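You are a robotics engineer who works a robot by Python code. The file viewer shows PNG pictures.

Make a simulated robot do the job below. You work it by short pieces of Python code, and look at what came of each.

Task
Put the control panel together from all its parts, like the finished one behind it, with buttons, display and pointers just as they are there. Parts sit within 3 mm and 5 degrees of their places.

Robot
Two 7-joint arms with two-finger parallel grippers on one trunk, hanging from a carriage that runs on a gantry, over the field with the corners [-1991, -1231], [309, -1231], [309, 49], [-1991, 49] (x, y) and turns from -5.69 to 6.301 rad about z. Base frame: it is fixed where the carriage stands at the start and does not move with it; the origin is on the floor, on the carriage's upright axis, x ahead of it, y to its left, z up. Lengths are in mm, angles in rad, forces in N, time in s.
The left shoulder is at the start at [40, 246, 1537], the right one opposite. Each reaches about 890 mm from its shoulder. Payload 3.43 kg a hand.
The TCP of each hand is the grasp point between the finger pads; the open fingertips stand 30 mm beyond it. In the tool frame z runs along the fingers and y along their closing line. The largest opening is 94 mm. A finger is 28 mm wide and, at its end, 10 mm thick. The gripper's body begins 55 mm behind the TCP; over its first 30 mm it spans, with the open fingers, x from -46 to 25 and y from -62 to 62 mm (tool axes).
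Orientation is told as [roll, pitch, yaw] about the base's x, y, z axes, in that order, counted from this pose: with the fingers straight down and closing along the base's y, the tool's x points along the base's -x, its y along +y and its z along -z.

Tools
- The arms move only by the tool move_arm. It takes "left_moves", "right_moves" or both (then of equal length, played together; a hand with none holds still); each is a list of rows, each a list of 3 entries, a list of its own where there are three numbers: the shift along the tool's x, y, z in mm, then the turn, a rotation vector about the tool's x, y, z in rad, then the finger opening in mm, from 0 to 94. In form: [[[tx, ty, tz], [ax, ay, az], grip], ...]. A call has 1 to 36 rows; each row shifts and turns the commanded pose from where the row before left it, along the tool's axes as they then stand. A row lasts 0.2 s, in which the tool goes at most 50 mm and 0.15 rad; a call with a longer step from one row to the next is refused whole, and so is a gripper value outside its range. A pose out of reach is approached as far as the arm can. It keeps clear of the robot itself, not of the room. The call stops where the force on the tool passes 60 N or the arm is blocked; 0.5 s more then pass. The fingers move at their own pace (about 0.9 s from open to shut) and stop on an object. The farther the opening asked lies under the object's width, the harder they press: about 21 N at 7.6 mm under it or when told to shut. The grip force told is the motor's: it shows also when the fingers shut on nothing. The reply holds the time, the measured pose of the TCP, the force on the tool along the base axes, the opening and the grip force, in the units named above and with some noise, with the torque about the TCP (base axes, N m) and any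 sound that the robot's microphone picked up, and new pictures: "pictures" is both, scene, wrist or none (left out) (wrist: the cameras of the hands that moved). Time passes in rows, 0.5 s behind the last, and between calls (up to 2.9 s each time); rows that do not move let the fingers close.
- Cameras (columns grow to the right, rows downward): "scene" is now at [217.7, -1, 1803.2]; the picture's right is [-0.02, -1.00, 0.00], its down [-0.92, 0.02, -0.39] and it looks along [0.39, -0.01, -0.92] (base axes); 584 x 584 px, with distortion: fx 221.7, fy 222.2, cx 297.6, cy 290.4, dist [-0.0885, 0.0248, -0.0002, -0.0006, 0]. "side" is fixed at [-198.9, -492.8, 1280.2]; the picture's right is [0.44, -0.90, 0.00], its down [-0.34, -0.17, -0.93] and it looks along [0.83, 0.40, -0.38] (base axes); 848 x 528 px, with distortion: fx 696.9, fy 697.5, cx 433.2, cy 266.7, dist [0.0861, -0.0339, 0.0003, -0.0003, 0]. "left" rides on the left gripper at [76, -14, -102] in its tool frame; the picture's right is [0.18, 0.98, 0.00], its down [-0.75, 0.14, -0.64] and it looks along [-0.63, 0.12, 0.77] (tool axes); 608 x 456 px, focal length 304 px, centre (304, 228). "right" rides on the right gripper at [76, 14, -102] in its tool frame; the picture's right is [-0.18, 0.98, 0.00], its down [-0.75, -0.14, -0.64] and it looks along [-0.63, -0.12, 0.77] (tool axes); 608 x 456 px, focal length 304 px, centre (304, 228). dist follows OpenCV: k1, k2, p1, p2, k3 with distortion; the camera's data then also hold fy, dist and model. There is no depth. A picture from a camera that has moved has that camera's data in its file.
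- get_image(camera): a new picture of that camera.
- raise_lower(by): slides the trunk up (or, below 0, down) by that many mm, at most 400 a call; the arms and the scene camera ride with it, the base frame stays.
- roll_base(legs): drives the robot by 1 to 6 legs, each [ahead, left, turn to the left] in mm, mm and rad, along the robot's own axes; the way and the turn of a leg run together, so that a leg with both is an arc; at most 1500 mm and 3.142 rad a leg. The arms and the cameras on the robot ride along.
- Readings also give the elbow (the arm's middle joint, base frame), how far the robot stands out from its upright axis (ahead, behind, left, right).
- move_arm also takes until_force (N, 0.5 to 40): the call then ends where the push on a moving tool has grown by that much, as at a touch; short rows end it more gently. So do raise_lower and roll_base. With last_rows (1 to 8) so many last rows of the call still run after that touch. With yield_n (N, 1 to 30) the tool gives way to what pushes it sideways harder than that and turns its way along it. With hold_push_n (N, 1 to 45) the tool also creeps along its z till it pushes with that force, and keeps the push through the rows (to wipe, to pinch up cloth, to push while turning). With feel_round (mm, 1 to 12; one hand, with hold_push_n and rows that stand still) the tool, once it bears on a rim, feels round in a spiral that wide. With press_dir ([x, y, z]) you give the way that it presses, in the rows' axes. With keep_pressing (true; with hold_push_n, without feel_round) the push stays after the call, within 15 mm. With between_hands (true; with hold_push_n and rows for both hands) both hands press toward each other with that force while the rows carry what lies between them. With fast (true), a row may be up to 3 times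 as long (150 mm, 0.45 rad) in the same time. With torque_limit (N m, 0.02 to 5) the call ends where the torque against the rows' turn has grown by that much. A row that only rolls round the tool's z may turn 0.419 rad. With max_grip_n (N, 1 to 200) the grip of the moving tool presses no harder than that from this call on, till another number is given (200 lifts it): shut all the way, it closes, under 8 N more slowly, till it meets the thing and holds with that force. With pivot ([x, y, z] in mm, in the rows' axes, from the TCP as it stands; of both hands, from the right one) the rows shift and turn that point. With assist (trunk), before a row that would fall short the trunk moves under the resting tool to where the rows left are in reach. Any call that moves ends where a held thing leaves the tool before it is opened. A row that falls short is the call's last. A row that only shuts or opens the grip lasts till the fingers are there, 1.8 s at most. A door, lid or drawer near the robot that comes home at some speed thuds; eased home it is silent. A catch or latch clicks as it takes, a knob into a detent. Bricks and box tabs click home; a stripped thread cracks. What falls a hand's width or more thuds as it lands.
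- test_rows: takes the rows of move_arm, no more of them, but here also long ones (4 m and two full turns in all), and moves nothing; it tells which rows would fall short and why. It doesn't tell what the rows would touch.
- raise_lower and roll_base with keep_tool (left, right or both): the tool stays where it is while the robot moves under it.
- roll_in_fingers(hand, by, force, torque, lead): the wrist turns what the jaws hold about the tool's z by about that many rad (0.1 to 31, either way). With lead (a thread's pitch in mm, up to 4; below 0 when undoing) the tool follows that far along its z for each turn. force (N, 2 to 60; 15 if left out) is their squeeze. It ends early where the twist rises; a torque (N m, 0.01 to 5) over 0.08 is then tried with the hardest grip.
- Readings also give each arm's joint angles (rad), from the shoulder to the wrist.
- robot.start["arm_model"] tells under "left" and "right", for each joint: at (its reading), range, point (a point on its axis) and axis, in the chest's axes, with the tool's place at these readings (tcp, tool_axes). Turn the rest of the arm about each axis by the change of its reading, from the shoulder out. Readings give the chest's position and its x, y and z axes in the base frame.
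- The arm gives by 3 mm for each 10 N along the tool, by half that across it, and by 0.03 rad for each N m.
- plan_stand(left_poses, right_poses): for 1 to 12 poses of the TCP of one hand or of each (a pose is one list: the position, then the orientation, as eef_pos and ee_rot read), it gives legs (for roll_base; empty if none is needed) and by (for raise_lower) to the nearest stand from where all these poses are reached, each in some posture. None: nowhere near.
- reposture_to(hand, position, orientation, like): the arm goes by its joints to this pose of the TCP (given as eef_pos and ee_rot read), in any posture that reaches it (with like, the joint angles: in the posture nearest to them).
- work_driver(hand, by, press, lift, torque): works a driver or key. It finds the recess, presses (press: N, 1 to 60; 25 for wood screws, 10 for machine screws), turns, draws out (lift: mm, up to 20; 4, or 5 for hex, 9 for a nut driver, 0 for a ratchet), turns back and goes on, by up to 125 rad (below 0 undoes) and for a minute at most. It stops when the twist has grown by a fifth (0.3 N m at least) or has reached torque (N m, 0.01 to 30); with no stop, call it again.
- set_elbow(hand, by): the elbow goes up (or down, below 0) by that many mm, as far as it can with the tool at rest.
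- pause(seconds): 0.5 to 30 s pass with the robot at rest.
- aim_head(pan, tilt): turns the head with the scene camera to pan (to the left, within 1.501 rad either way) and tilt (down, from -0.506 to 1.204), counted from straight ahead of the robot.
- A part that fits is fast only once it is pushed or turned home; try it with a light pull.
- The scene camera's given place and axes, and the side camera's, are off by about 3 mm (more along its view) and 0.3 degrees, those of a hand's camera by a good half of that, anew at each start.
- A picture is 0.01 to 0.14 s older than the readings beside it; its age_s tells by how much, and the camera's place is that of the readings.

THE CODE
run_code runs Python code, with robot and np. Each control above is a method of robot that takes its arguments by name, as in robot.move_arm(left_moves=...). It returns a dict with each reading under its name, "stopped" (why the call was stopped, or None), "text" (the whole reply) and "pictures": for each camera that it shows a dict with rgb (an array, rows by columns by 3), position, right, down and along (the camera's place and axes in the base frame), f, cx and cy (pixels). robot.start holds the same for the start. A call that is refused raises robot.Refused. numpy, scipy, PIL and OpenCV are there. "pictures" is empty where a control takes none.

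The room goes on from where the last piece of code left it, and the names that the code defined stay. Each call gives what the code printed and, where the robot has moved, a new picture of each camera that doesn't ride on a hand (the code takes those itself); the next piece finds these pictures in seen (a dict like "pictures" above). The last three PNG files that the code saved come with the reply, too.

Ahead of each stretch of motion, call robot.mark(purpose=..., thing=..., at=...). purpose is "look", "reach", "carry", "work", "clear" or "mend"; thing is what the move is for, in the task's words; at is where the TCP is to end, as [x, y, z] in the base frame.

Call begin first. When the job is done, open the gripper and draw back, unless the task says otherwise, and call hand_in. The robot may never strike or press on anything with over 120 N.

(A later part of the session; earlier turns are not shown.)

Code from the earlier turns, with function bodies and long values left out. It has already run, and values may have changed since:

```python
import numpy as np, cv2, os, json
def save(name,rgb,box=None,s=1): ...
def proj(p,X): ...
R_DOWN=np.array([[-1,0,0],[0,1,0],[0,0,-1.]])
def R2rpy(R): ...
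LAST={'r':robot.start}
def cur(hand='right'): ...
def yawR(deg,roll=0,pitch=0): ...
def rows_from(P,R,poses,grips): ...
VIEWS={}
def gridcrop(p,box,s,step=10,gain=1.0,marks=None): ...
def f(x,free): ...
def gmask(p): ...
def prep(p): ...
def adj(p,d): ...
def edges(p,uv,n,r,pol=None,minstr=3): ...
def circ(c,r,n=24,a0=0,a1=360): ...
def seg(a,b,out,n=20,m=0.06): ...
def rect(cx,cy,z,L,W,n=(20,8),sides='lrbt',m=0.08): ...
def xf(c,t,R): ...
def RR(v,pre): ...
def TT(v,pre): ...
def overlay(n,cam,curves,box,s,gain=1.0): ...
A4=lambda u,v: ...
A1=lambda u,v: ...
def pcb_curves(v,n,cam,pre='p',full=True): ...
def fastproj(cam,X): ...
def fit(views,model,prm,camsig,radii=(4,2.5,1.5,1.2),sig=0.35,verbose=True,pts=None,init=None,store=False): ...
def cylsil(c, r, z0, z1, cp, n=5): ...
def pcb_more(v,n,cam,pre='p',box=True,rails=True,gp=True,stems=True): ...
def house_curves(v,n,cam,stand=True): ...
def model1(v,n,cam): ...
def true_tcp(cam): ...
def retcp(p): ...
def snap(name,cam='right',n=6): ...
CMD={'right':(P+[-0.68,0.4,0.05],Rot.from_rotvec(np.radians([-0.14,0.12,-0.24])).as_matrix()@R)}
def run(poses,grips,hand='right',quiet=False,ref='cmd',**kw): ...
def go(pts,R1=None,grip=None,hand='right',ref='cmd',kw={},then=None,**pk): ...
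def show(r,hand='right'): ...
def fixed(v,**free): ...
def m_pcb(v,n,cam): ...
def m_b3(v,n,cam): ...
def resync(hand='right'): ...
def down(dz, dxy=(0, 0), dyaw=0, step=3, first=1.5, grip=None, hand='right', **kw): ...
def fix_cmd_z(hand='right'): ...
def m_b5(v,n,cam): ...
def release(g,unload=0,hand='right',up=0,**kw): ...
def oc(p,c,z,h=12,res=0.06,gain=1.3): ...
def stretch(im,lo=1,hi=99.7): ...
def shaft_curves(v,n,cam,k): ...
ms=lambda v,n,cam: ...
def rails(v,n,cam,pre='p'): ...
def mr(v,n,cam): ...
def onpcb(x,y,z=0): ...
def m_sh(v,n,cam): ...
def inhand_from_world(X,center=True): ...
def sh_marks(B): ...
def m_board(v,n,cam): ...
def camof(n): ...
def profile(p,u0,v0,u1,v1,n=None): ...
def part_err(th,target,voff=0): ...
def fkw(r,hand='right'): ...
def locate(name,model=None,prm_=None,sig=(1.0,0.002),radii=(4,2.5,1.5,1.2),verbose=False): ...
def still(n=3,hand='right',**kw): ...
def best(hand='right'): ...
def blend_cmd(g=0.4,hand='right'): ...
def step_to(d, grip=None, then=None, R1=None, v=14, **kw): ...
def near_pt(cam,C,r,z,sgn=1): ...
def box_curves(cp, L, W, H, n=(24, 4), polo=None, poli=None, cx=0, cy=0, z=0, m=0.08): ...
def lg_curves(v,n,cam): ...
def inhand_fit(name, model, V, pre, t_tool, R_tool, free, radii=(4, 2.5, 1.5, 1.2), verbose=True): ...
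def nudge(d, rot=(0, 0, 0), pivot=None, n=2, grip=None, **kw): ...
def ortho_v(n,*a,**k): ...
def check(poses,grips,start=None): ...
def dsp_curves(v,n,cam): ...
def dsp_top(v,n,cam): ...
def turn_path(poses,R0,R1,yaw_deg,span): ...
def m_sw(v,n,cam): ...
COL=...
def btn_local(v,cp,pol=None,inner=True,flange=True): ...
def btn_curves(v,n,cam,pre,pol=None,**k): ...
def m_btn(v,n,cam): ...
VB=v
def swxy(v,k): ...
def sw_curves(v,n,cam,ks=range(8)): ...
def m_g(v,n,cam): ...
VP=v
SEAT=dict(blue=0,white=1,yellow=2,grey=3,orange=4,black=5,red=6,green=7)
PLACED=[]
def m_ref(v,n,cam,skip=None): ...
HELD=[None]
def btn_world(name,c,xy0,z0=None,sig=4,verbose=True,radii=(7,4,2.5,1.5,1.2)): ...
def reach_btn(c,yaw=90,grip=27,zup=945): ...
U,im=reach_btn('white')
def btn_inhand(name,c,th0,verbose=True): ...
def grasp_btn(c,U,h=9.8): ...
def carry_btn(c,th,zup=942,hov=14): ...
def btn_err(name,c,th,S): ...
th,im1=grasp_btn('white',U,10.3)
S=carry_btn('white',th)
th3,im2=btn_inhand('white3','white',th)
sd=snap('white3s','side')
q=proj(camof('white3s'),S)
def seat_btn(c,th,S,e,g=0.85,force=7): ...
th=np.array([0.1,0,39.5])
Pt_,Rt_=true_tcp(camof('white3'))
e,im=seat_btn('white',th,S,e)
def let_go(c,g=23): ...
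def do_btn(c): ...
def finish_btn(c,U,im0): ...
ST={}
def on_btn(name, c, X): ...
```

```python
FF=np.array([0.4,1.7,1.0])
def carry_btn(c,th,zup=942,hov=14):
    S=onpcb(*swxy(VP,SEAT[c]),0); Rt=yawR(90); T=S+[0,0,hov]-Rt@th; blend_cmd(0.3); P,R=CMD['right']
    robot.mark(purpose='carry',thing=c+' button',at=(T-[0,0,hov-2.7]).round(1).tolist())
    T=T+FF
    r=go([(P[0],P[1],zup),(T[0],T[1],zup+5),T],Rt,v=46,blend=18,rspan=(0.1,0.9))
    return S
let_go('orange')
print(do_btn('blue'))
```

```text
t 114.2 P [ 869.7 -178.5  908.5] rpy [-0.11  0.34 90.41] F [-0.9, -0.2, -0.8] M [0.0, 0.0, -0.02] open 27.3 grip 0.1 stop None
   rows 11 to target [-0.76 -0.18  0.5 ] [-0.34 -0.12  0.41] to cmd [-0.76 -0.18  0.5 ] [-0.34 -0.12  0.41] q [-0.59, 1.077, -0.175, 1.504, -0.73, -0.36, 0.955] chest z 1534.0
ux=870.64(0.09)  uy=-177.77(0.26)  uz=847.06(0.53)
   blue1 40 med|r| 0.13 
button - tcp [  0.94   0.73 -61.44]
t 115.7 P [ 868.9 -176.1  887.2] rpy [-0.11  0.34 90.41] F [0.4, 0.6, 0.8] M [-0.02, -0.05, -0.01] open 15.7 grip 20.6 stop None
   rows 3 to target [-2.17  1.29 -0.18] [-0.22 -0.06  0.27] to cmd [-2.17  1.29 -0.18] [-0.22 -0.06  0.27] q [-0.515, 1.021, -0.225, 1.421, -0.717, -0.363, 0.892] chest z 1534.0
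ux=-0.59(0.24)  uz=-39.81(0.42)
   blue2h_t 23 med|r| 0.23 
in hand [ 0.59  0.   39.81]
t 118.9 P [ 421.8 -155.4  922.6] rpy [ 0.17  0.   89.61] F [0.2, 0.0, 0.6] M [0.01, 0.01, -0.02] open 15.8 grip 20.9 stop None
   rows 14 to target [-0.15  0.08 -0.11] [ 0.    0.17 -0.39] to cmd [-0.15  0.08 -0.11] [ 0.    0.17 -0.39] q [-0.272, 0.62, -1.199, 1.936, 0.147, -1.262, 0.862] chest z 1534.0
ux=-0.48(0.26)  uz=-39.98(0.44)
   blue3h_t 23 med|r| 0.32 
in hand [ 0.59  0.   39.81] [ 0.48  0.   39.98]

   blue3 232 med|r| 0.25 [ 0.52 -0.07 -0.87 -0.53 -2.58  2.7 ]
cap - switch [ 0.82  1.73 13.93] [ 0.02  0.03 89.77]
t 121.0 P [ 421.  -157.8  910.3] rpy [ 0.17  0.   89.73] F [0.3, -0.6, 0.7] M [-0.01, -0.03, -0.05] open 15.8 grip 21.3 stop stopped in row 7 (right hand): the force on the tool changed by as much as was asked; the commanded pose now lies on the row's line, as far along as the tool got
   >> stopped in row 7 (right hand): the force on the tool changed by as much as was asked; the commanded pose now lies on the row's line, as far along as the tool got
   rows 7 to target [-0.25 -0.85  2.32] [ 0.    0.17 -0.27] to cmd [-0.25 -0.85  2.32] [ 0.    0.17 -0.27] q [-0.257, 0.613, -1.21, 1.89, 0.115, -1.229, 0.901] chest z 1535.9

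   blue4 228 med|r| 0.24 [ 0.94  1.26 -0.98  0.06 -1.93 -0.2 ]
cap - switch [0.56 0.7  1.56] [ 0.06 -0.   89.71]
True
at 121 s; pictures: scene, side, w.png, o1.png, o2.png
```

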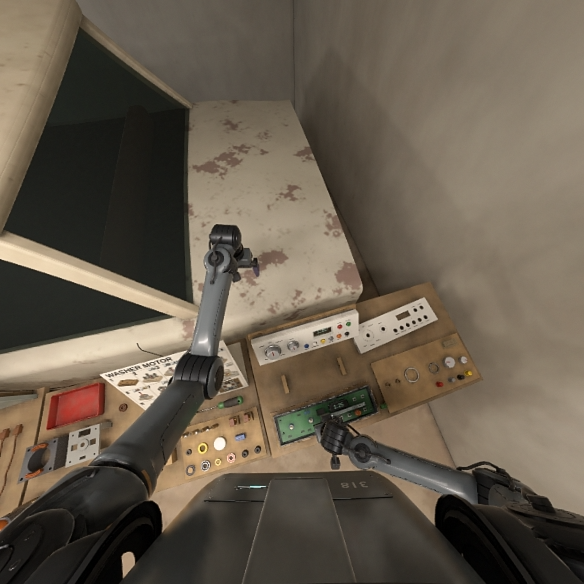

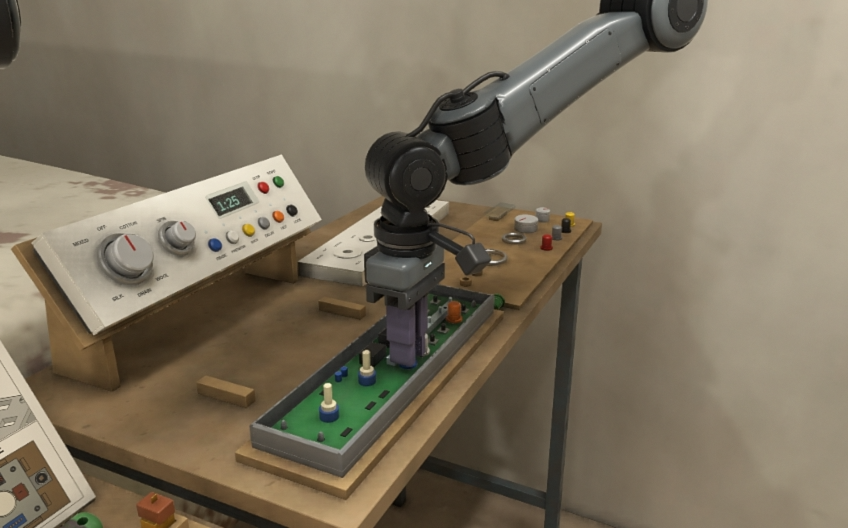

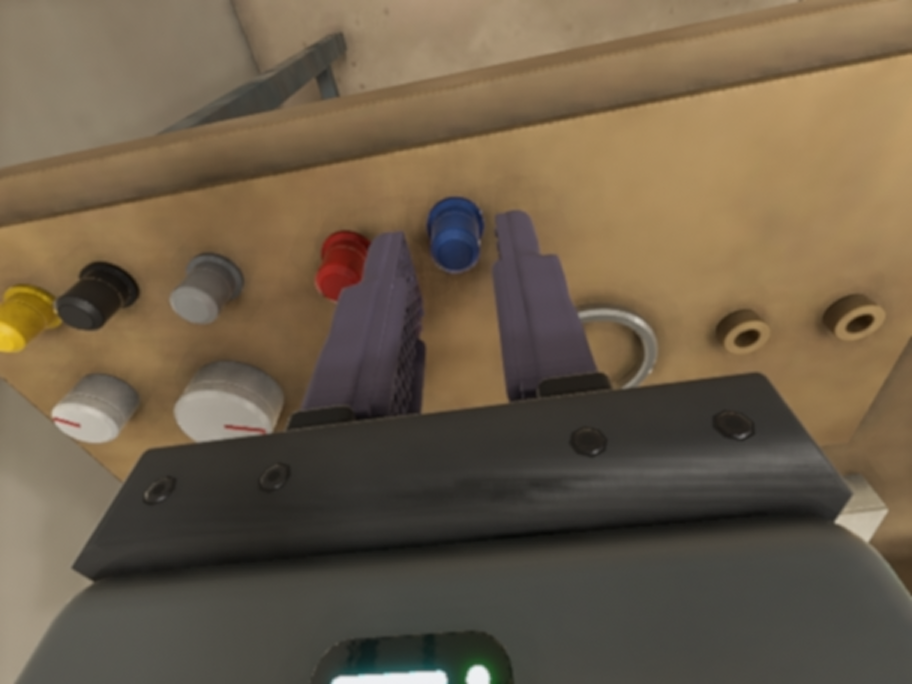

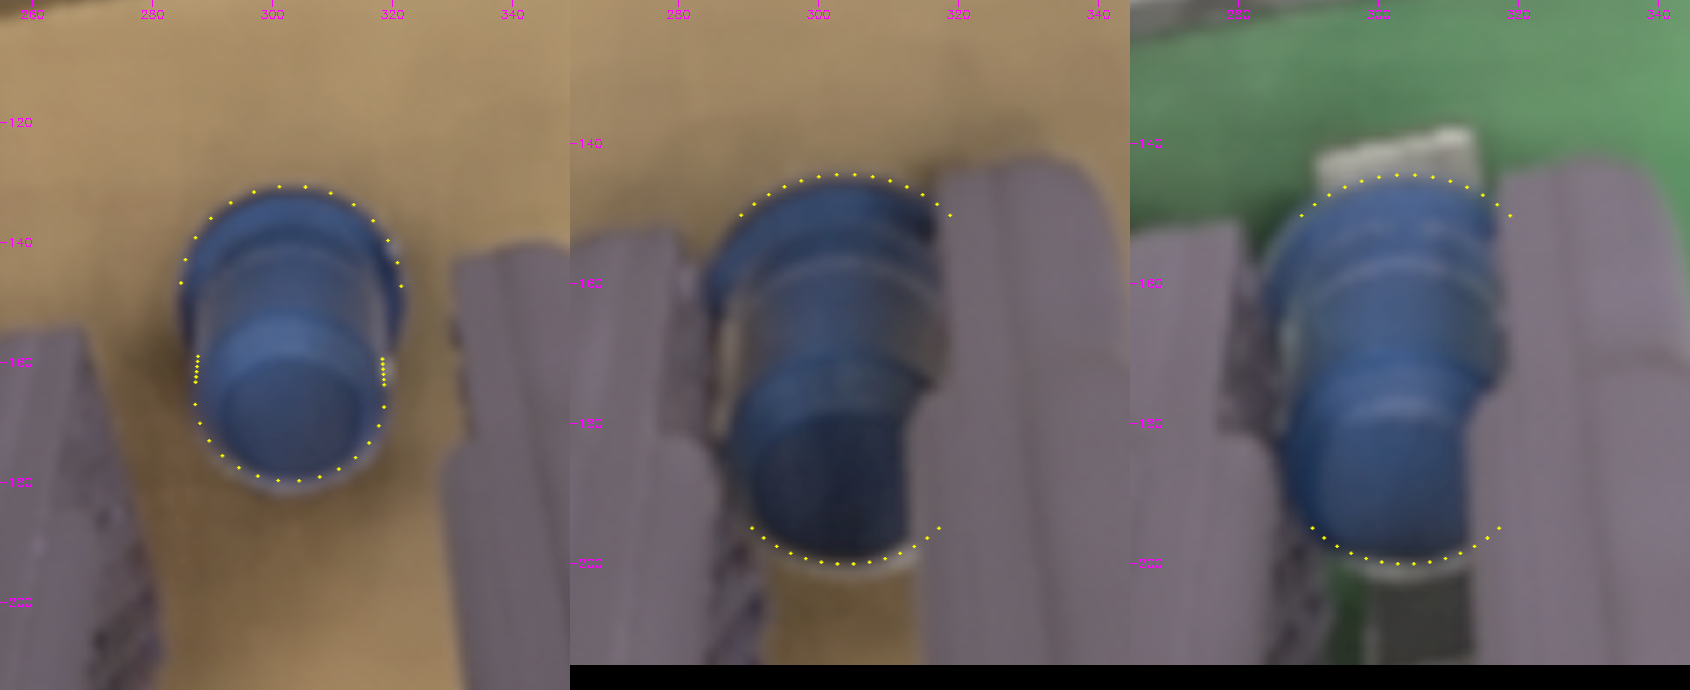

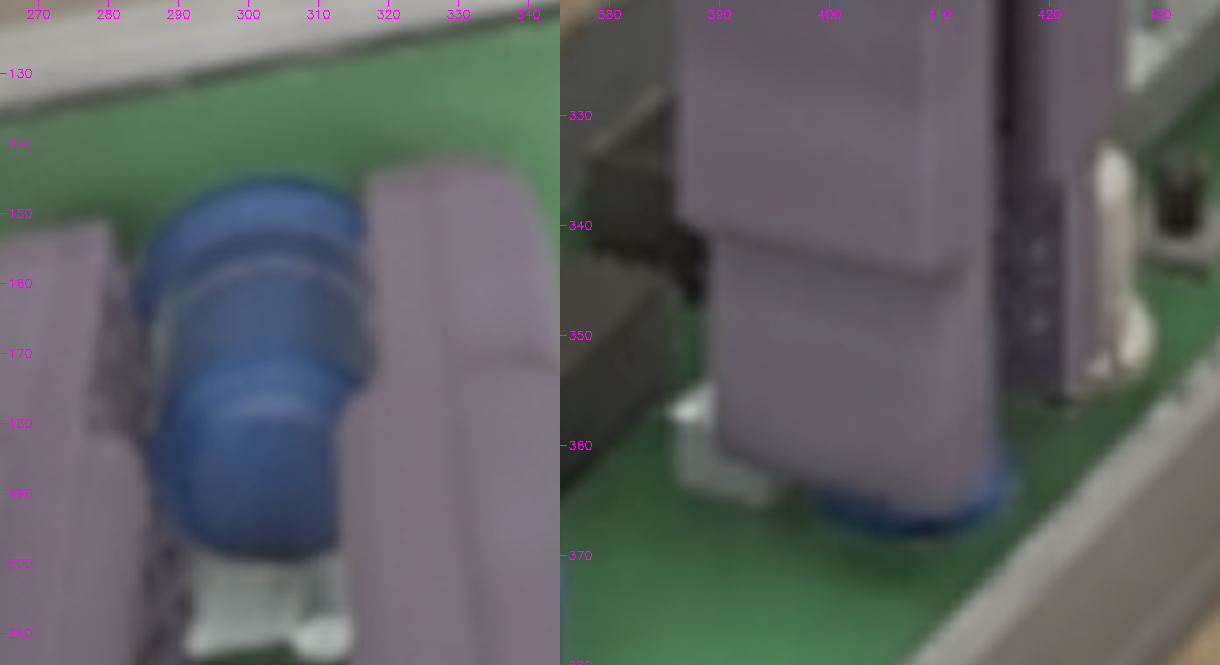

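```python
FF=np.array([0.1,0.7,0.8])
let_go('blue',22)
print(do_btn('red'))
```

```text
t 125.2 P [ 912.8 -174.9  907.4] rpy [ 0.06  0.   89.84] F [-0.6, 0.4, 0.1] M [-0.03, 0.02, 0.0] open 26.9 grip 0.1 stop None
   rows 14 to target [-0.5  -1.22 -0.6 ] [ 0.    0.06 -0.16] to cmd [-0.5  -1.22 -0.6 ] [ 0.    0.06 -0.16] q [-0.487, 1.065, -0.175, 1.344, -0.789, -0.29, 0.869] chest z 1537.3
ux=911.91(0.10)  uy=-172.26(0.28)  uz=846.88(0.54)
   red1 40 med|r| 0.25 
button - tcp [ -0.89   2.64 -60.52]
t 126.6 P [ 913.4 -171.3  886.4] rpy [-0.06 -0.06 89.78] F [-0.4, 0.5, 0.4] M [0.01, 0.01, 0.05] open 15.7 grip 20.8 stop None
   rows 3 to target [ 0.76 -0.03 -0.83] [ 0.09 -0.05 -0.18] to cmd [ 0.76 -0.03 -0.83] [ 0.09 -0.05 -0.18] q [-0.407, 1.011, -0.225, 1.255, -0.775, -0.297, 0.808] chest z 1537.3
ux=-0.69(0.23)  uz=-39.91(0.40)
   red2h_t 22 med|r| 0.12 
in hand [ 0.69  0.   39.91]
t 129.5 P [ 553.7 -111.   922.4] rpy [ 0.23 -0.11 90.3 ] F [-0.1, 0.5, -0.4] M [0.02, 0.01, -0.02] open 15.5 grip 21.4 stop None
   rows 12 to target [-2.21 -0.66 -0.21] [0.11 0.23 0.3 ] to cmd [-2.21 -0.66 -0.21] [0.11 0.23 0.3 ] q [-0.435, 0.688, -0.574, 1.941, -0.607, -1.103, 1.115] chest z 1537.3
ux=-1.02(0.28)  uz=-39.78(0.45)
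   red3h_t 22 med|r| 0.26 
in hand [ 0.69  0.   39.91] [ 1.02  0.   39.78]

   red3 259 med|r| 0.18 [ 0.79  0.9  -0.49 -0.29 -0.99 -0.71]
cap - switch [-1.28  0.81 14.16] [ 0.17 -0.1  90.26]
t 131.6 P [ 555.5 -111.1  910.3] rpy [ 0.23 -0.06 90.3 ] F [0.0, -0.2, 1.2] M [-0.04, 0.0, 0.01] open 15.5 grip 20.9 stop stopped in row 7 (right hand): the force on the tool changed by as much as was asked; the commanded pose now lies on the row's line, as far along as the tool got
   >> stopped in row 7 (right hand): the force on the tool changed by as much as was asked; the commanded pose now lies on the row's line, as far along as the tool got
   rows 7 to target [-1.49 -0.07  2.65] [0.06 0.23 0.3 ] to cmd [-1.49 -0.07  2.65] [0.06 0.23 0.3 ] q [-0.419, 0.691, -0.604, 1.902, -0.559, -1.077, 1.084] chest z 1537.2

   red4 244 med|r| 0.18 [ 0.75 -0.05 -0.11 -0.41 -0.38  0.21]
cap - switch [ 0.32 -0.3   2.42] [ 0.21 -0.03 90.31]
True
at 132 s; pictures: scene, side, w.png, o1.png, o2.png
```

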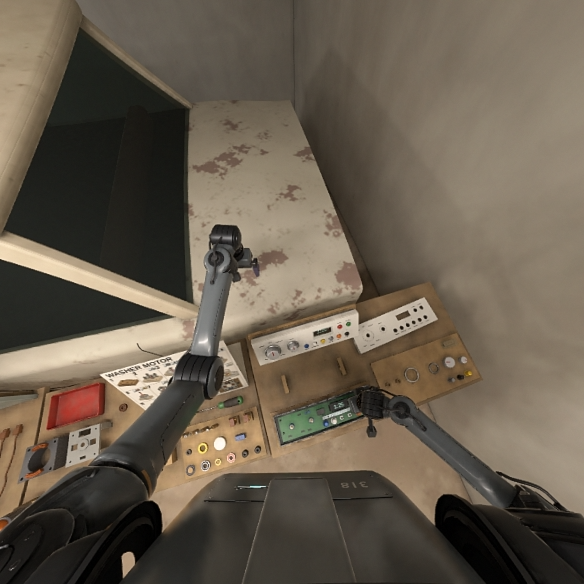

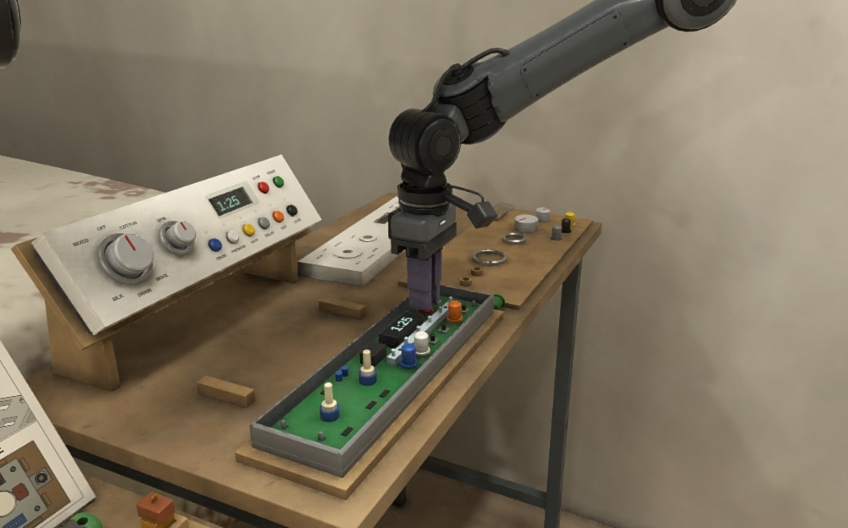

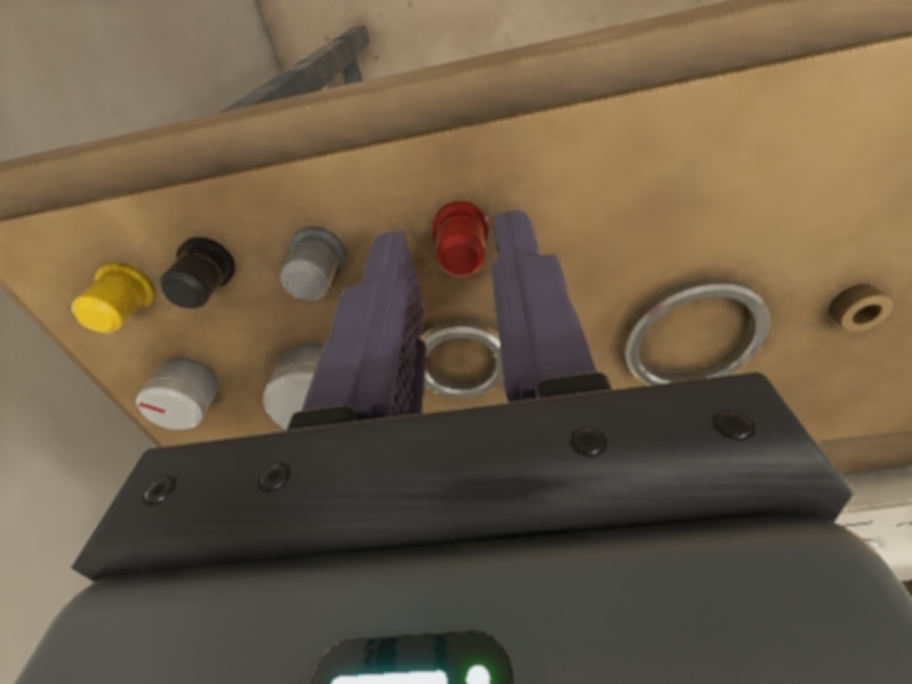

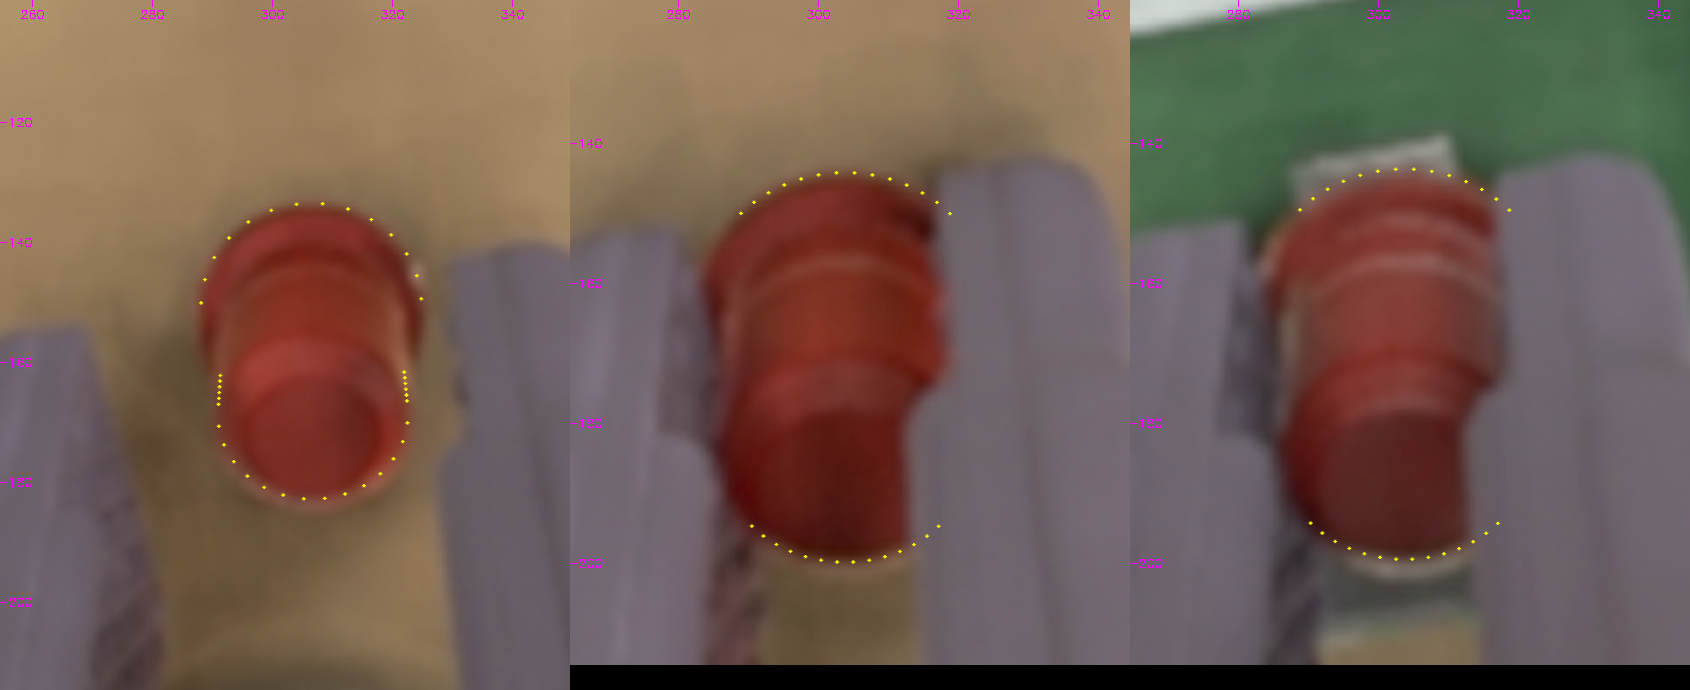

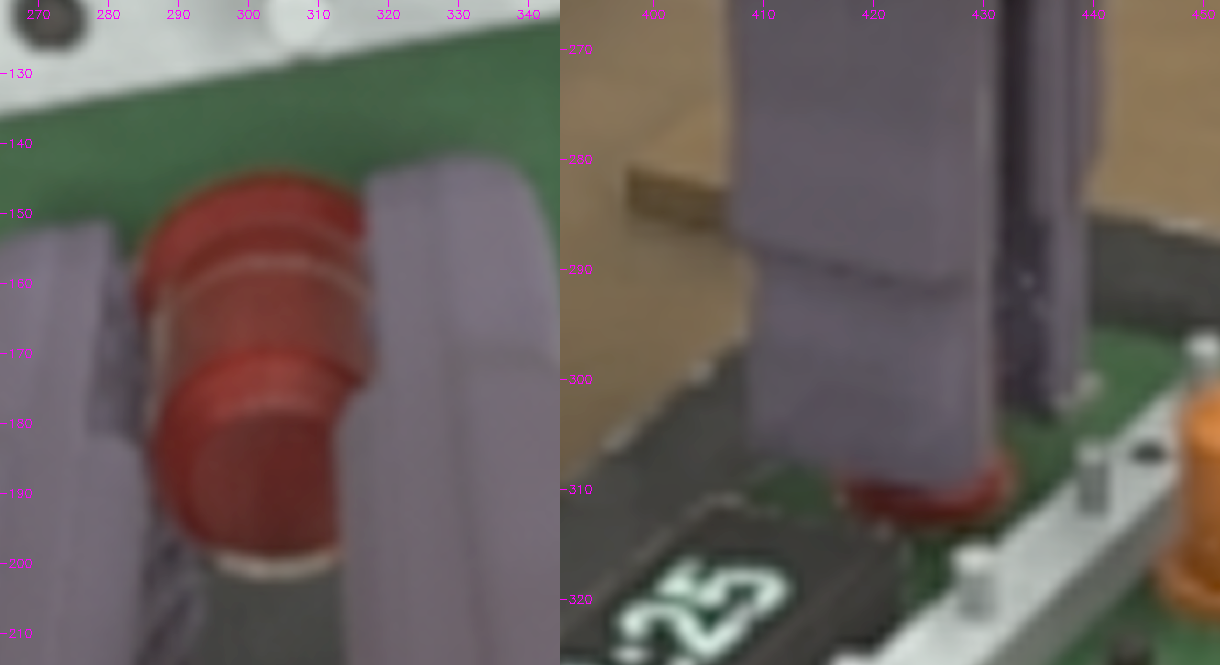

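```python
for c in('grey','black','yellow'):
    U,_=btn_world('red1',c,(VB[c+'x'],VB[c+'y']),verbose=False); print(c,U,VB[c+'x'],VB[c+'y'])
    if c!='yellow': VB[c+'x'],VB[c+'y']=U[0]+0.5,U[1]-0.7
let_go('red',22)
print(do_btn('grey'))
```

```text
grey [ 969.05 -172.47  847.65] 973.1826973755982 -174.3868714300385
black [1013.71 -177.06  847.33] 1016.7022103983325 -178.45894299782356
yellow [1053.17 -172.72  847.04] 1053.2837817497912 -173.46776773112953
t 135.4 P [ 969.8 -174.2  910.4] rpy [-0.17 -0.06 90.24] F [-0.3, -1.3, 0.7] M [0.01, -0.04, 0.04] open 26.7 grip 0.0 stop None
   rows 13 to target [ 0.25 -1.03  2.4 ] [ 0.06 -0.17  0.24] to cmd [ 0.25 -1.03  2.4 ] [ 0.06 -0.17  0.24] q [-0.34, 1.056, -0.197, 1.121, -0.855, -0.208, 0.728] chest z 1537.3
ux=970.12(0.10)  uy=-171.49(0.30)  uz=848.02(0.59)
   grey1 27 med|r| 0.17 
button - tcp [  0.32   2.71 -62.38]
t 136.8 P [ 969.2 -172.   886. ] rpy [-0.29 -0.06 90.24] F [-0.3, 0.2, 0.7] M [-0.01, -0.01, -0.02] open 16.2 grip 21.3 stop None
   rows 3 to target [-0.79 -1.2   0.23] [ 0.04 -0.24  0.14] to cmd [-0.79 -1.2   0.23] [ 0.04 -0.24  0.14] q [-0.241, 0.997, -0.258, 1.004, -0.834, -0.211, 0.649] chest z 1537.3
ux=-0.41(0.23)  uz=-39.17(0.39)
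   grey2h_t 23 med|r| 0.12 
in hand [ 0.41  0.   39.17]
t 140.1 P [ 517.1 -157.2  922.1] rpy [ 0.29 -0.06 89.73] F [0.1, 0.3, 0.5] M [0.02, 0.04, 0.04] open 16.2 grip 21.3 stop None
   rows 14 to target [-0.8  -0.61  0.23] [ 0.06  0.29 -0.27] to cmd [-0.8  -0.61  0.23] [ 0.06  0.29 -0.27] q [-0.525, 0.716, -0.737, 1.997, -0.201, -1.129, 0.89] chest z 1536.9
ux=-0.52(0.28)  uz=-39.01(0.44)
   grey3h_t 18 med|r| 0.15 
in hand [ 0.41  0.   39.17] [ 0.52  0.   39.01]

   grey3 172 med|r| 0.32 [-1.2   1.58  0.45 -0.01 -1.73  1.4 ]
cap - switch [-1.96  1.68 15.58] [ 0.19 -0.06 89.81]
t 142.1 P [ 519.1 -158.3  908.3] rpy [ 0.29 -0.06 89.84] F [0.2, 1.1, 0.5] M [-0.02, -0.01, 0.0] open 16.2 grip 21.5 stop stopped in row 7 (right hand): the force on the tool changed by as much as was asked; the commanded pose now lies on the row's line, as far along as the tool got
   >> stopped in row 7 (right hand): the force on the tool changed by as much as was asked; the commanded pose now lies on the row's line, as far along as the tool got
   rows 7 to target [-0.46 -0.28  2.81] [ 0.06  0.29 -0.16] to cmd [-0.46 -0.28  2.81] [ 0.06  0.29 -0.16] q [-0.511, 0.709, -0.75, 1.95, -0.182, -1.096, 0.874] chest z 1536.8

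   grey4 157 med|r| 0.31 [-0.88  1.21  0.9  -0.42 -1.54  0.36]
cap - switch [0.41 0.14 2.2 ] [ 0.2  -0.03 89.86]
True
at 142 s; pictures: scene, side, w.png, o1.png, o2.png
```

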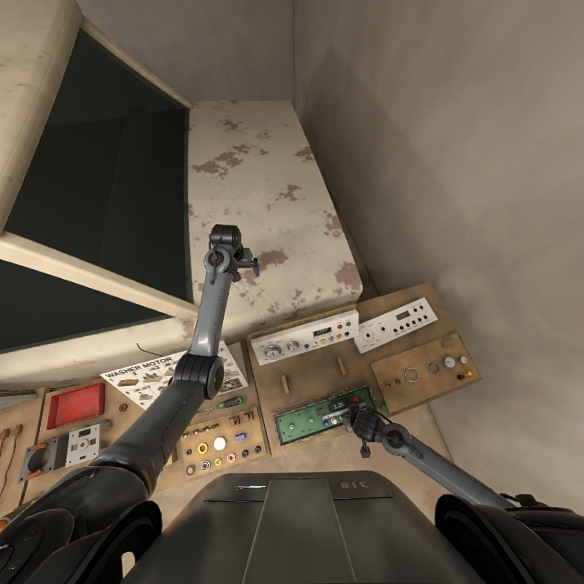

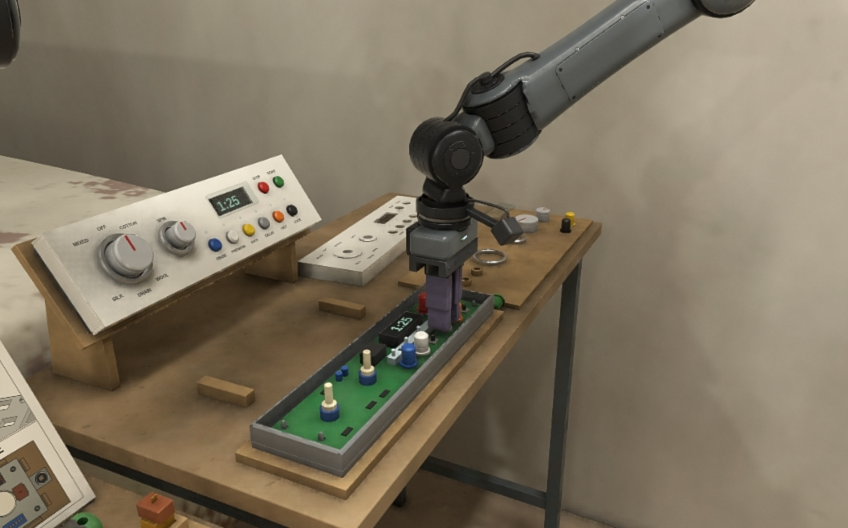

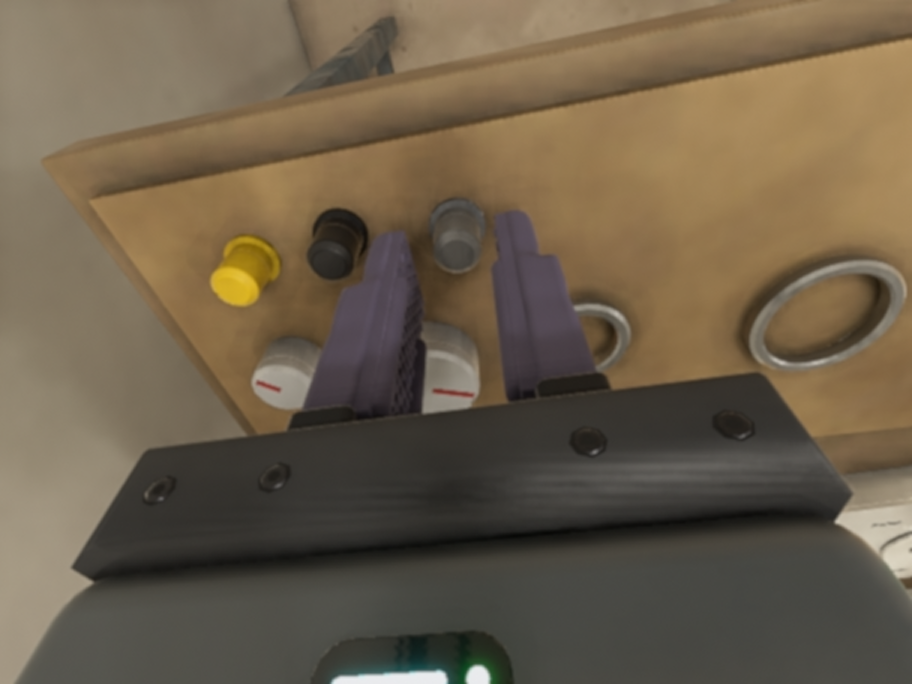

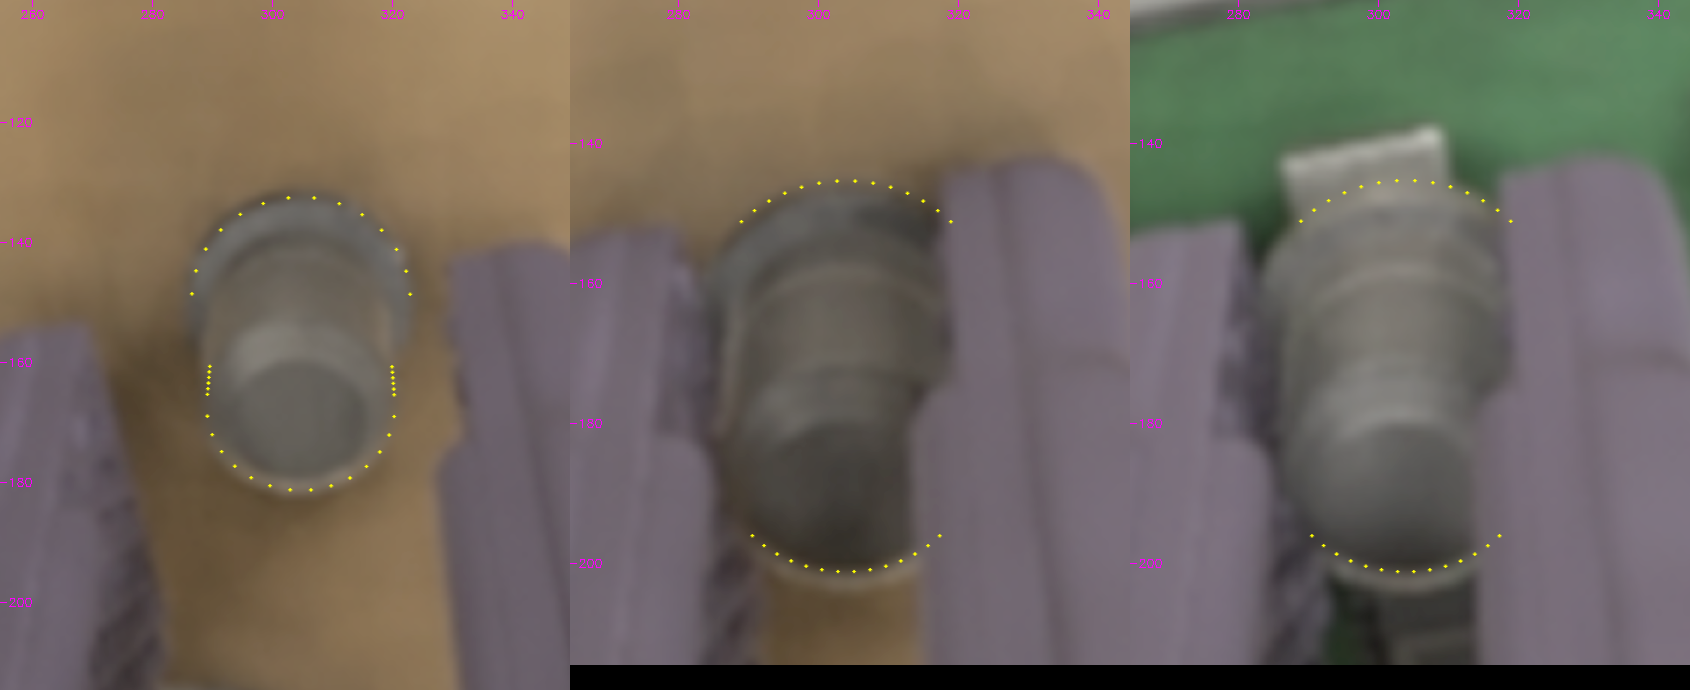

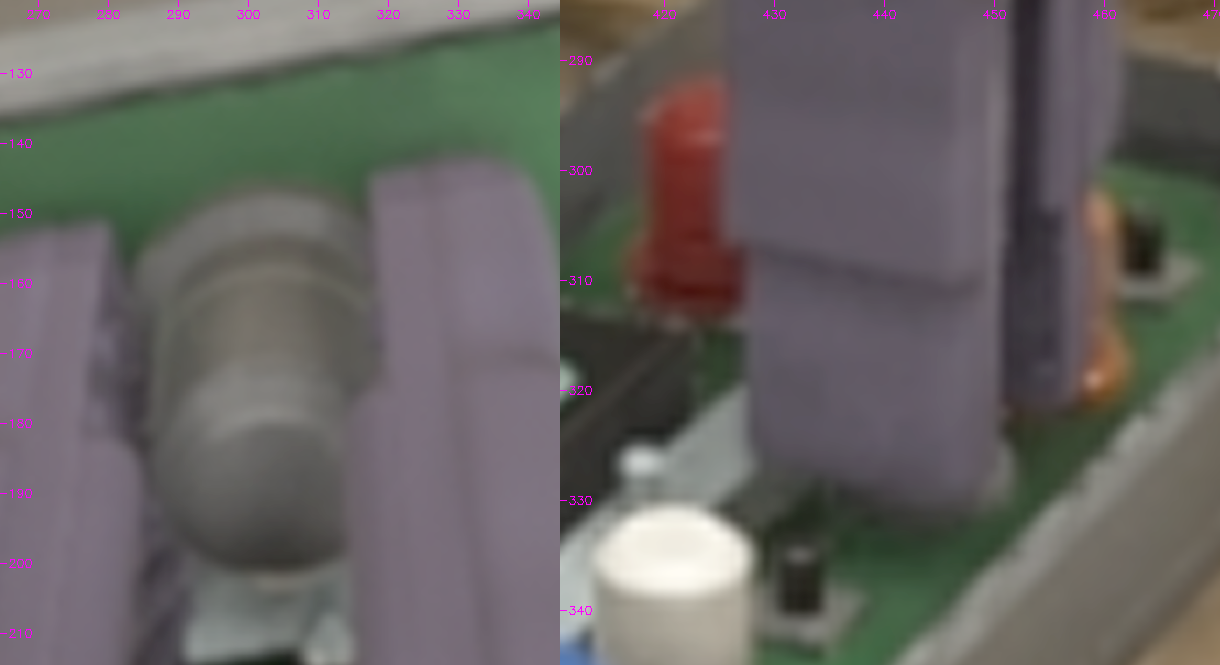

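```python
P,R=CMD['right']
for X in ((1014,-177.5,887),(1053.3,-173,887)):
    print(robot.test_rows(right_moves=rows_from(P,R,[(np.array([P[0],P[1],945]),R),(np.array([X[0],X[1],945]),R),(np.array(X),R)],[27]*3))['text'])
let_go('grey',22)
print(do_btn('black'))
```

```text
every row is in reach
every row is in reach
t 146.4 P [1014.4 -177.8  908.6] rpy [ 0.06 -0.17 90.18] F [-0.3, 0.4, -0.4] M [-0.01, 0.02, -0.01] open 26.9 grip 0.0 stop None
   rows 15 to target [ 0.19 -0.04  0.6 ] [0.17 0.06 0.18] to cmd [ 0.19 -0.04  0.6 ] [0.17 0.06 0.18] q [-0.155, 1.031, -0.26, 0.862, -0.906, -0.145, 0.565] chest z 1536.9
ux=1016.06(0.09)  uy=-176.51(0.27)  uz=846.87(0.55)
   black1 40 med|r| 0.23 
button - tcp [  1.66   1.29 -61.73]
t 147.8 P [1015.5 -177.5  887.2] rpy [-0.06 -0.06 90.18] F [-0.1, 0.1, 2.9] M [-0.01, 0.0, 0.04] open 16.0 grip 20.6 stop None
   rows 3 to target [-0.36 -0.91  0.52] [-0.01 -0.07  0.1 ] to cmd [-0.36 -0.91  0.52] [-0.01 -0.07  0.1 ] q [-0.037, 0.97, -0.33, 0.703, -0.885, -0.134, 0.471] chest z 1536.9
ux=1.29(0.24)  uz=-40.11(0.42)
   black2h_t 22 med|r| 0.14 
in hand [-1.29  0.   40.11]
t 150.9 P [ 579.  -156.3  922.4] rpy [-0.06 -0.06 90.18] F [-0.4, -0.4, 0.6] M [0.0, -0.01, 0.0] open 15.6 grip 20.7 stop None
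   rows 13 to target [-3.07  1.95 -0.41] [ 0.06 -0.06  0.18] to cmd [-3.07  1.95 -0.41] [ 0.06 -0.06  0.18] q [-0.623, 0.749, -0.482, 1.99, -0.436, -1.03, 0.949] chest z 1535.7
ux=1.14(0.27)  uz=-40.32(0.42)
   black3h_t 22 med|r| 0.23 
in hand [-1.29  0.   40.11] [-1.14  0.   40.32]

   black3 136 med|r| 0.26 [-0.76  0.86 -1.   -0.92 -0.28  0.5 ]
cap - switch [-3.69  3.35 13.23] [-0.07 -0.   90.21]
t 152.9 P [ 583.1 -158.7  910.2] rpy [ 0.17 -0.06 90.18] F [-1.9, 0.4, 0.6] M [0.03, 0.06, 0.03] open 15.6 grip 21.1 stop stopped in row 6 (right hand): the force on the tool changed by as much as was asked; the commanded pose now lies on the row's line, as far along as the tool got
   >> stopped in row 6 (right hand): the force on the tool changed by as much as was asked; the commanded pose now lies on the row's line, as far along as the tool got
   rows 6 to target [-2.1   2.4   1.42] [0.06 0.17 0.18] to cmd [-2.1   2.4   1.42] [0.06 0.17 0.18] q [-0.614, 0.75, -0.497, 1.95, -0.405, -0.997, 0.923] chest z 1535.6

   black4 126 med|r| 0.31 [-1.3   0.48 -0.93 -0.85 -0.78  0.89]
cap - switch [-0.25  0.59  1.1 ] [ 0.13 -0.01 90.23]
True
at 153 s; pictures: scene, side, w.png, o1.png, o2.png
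```

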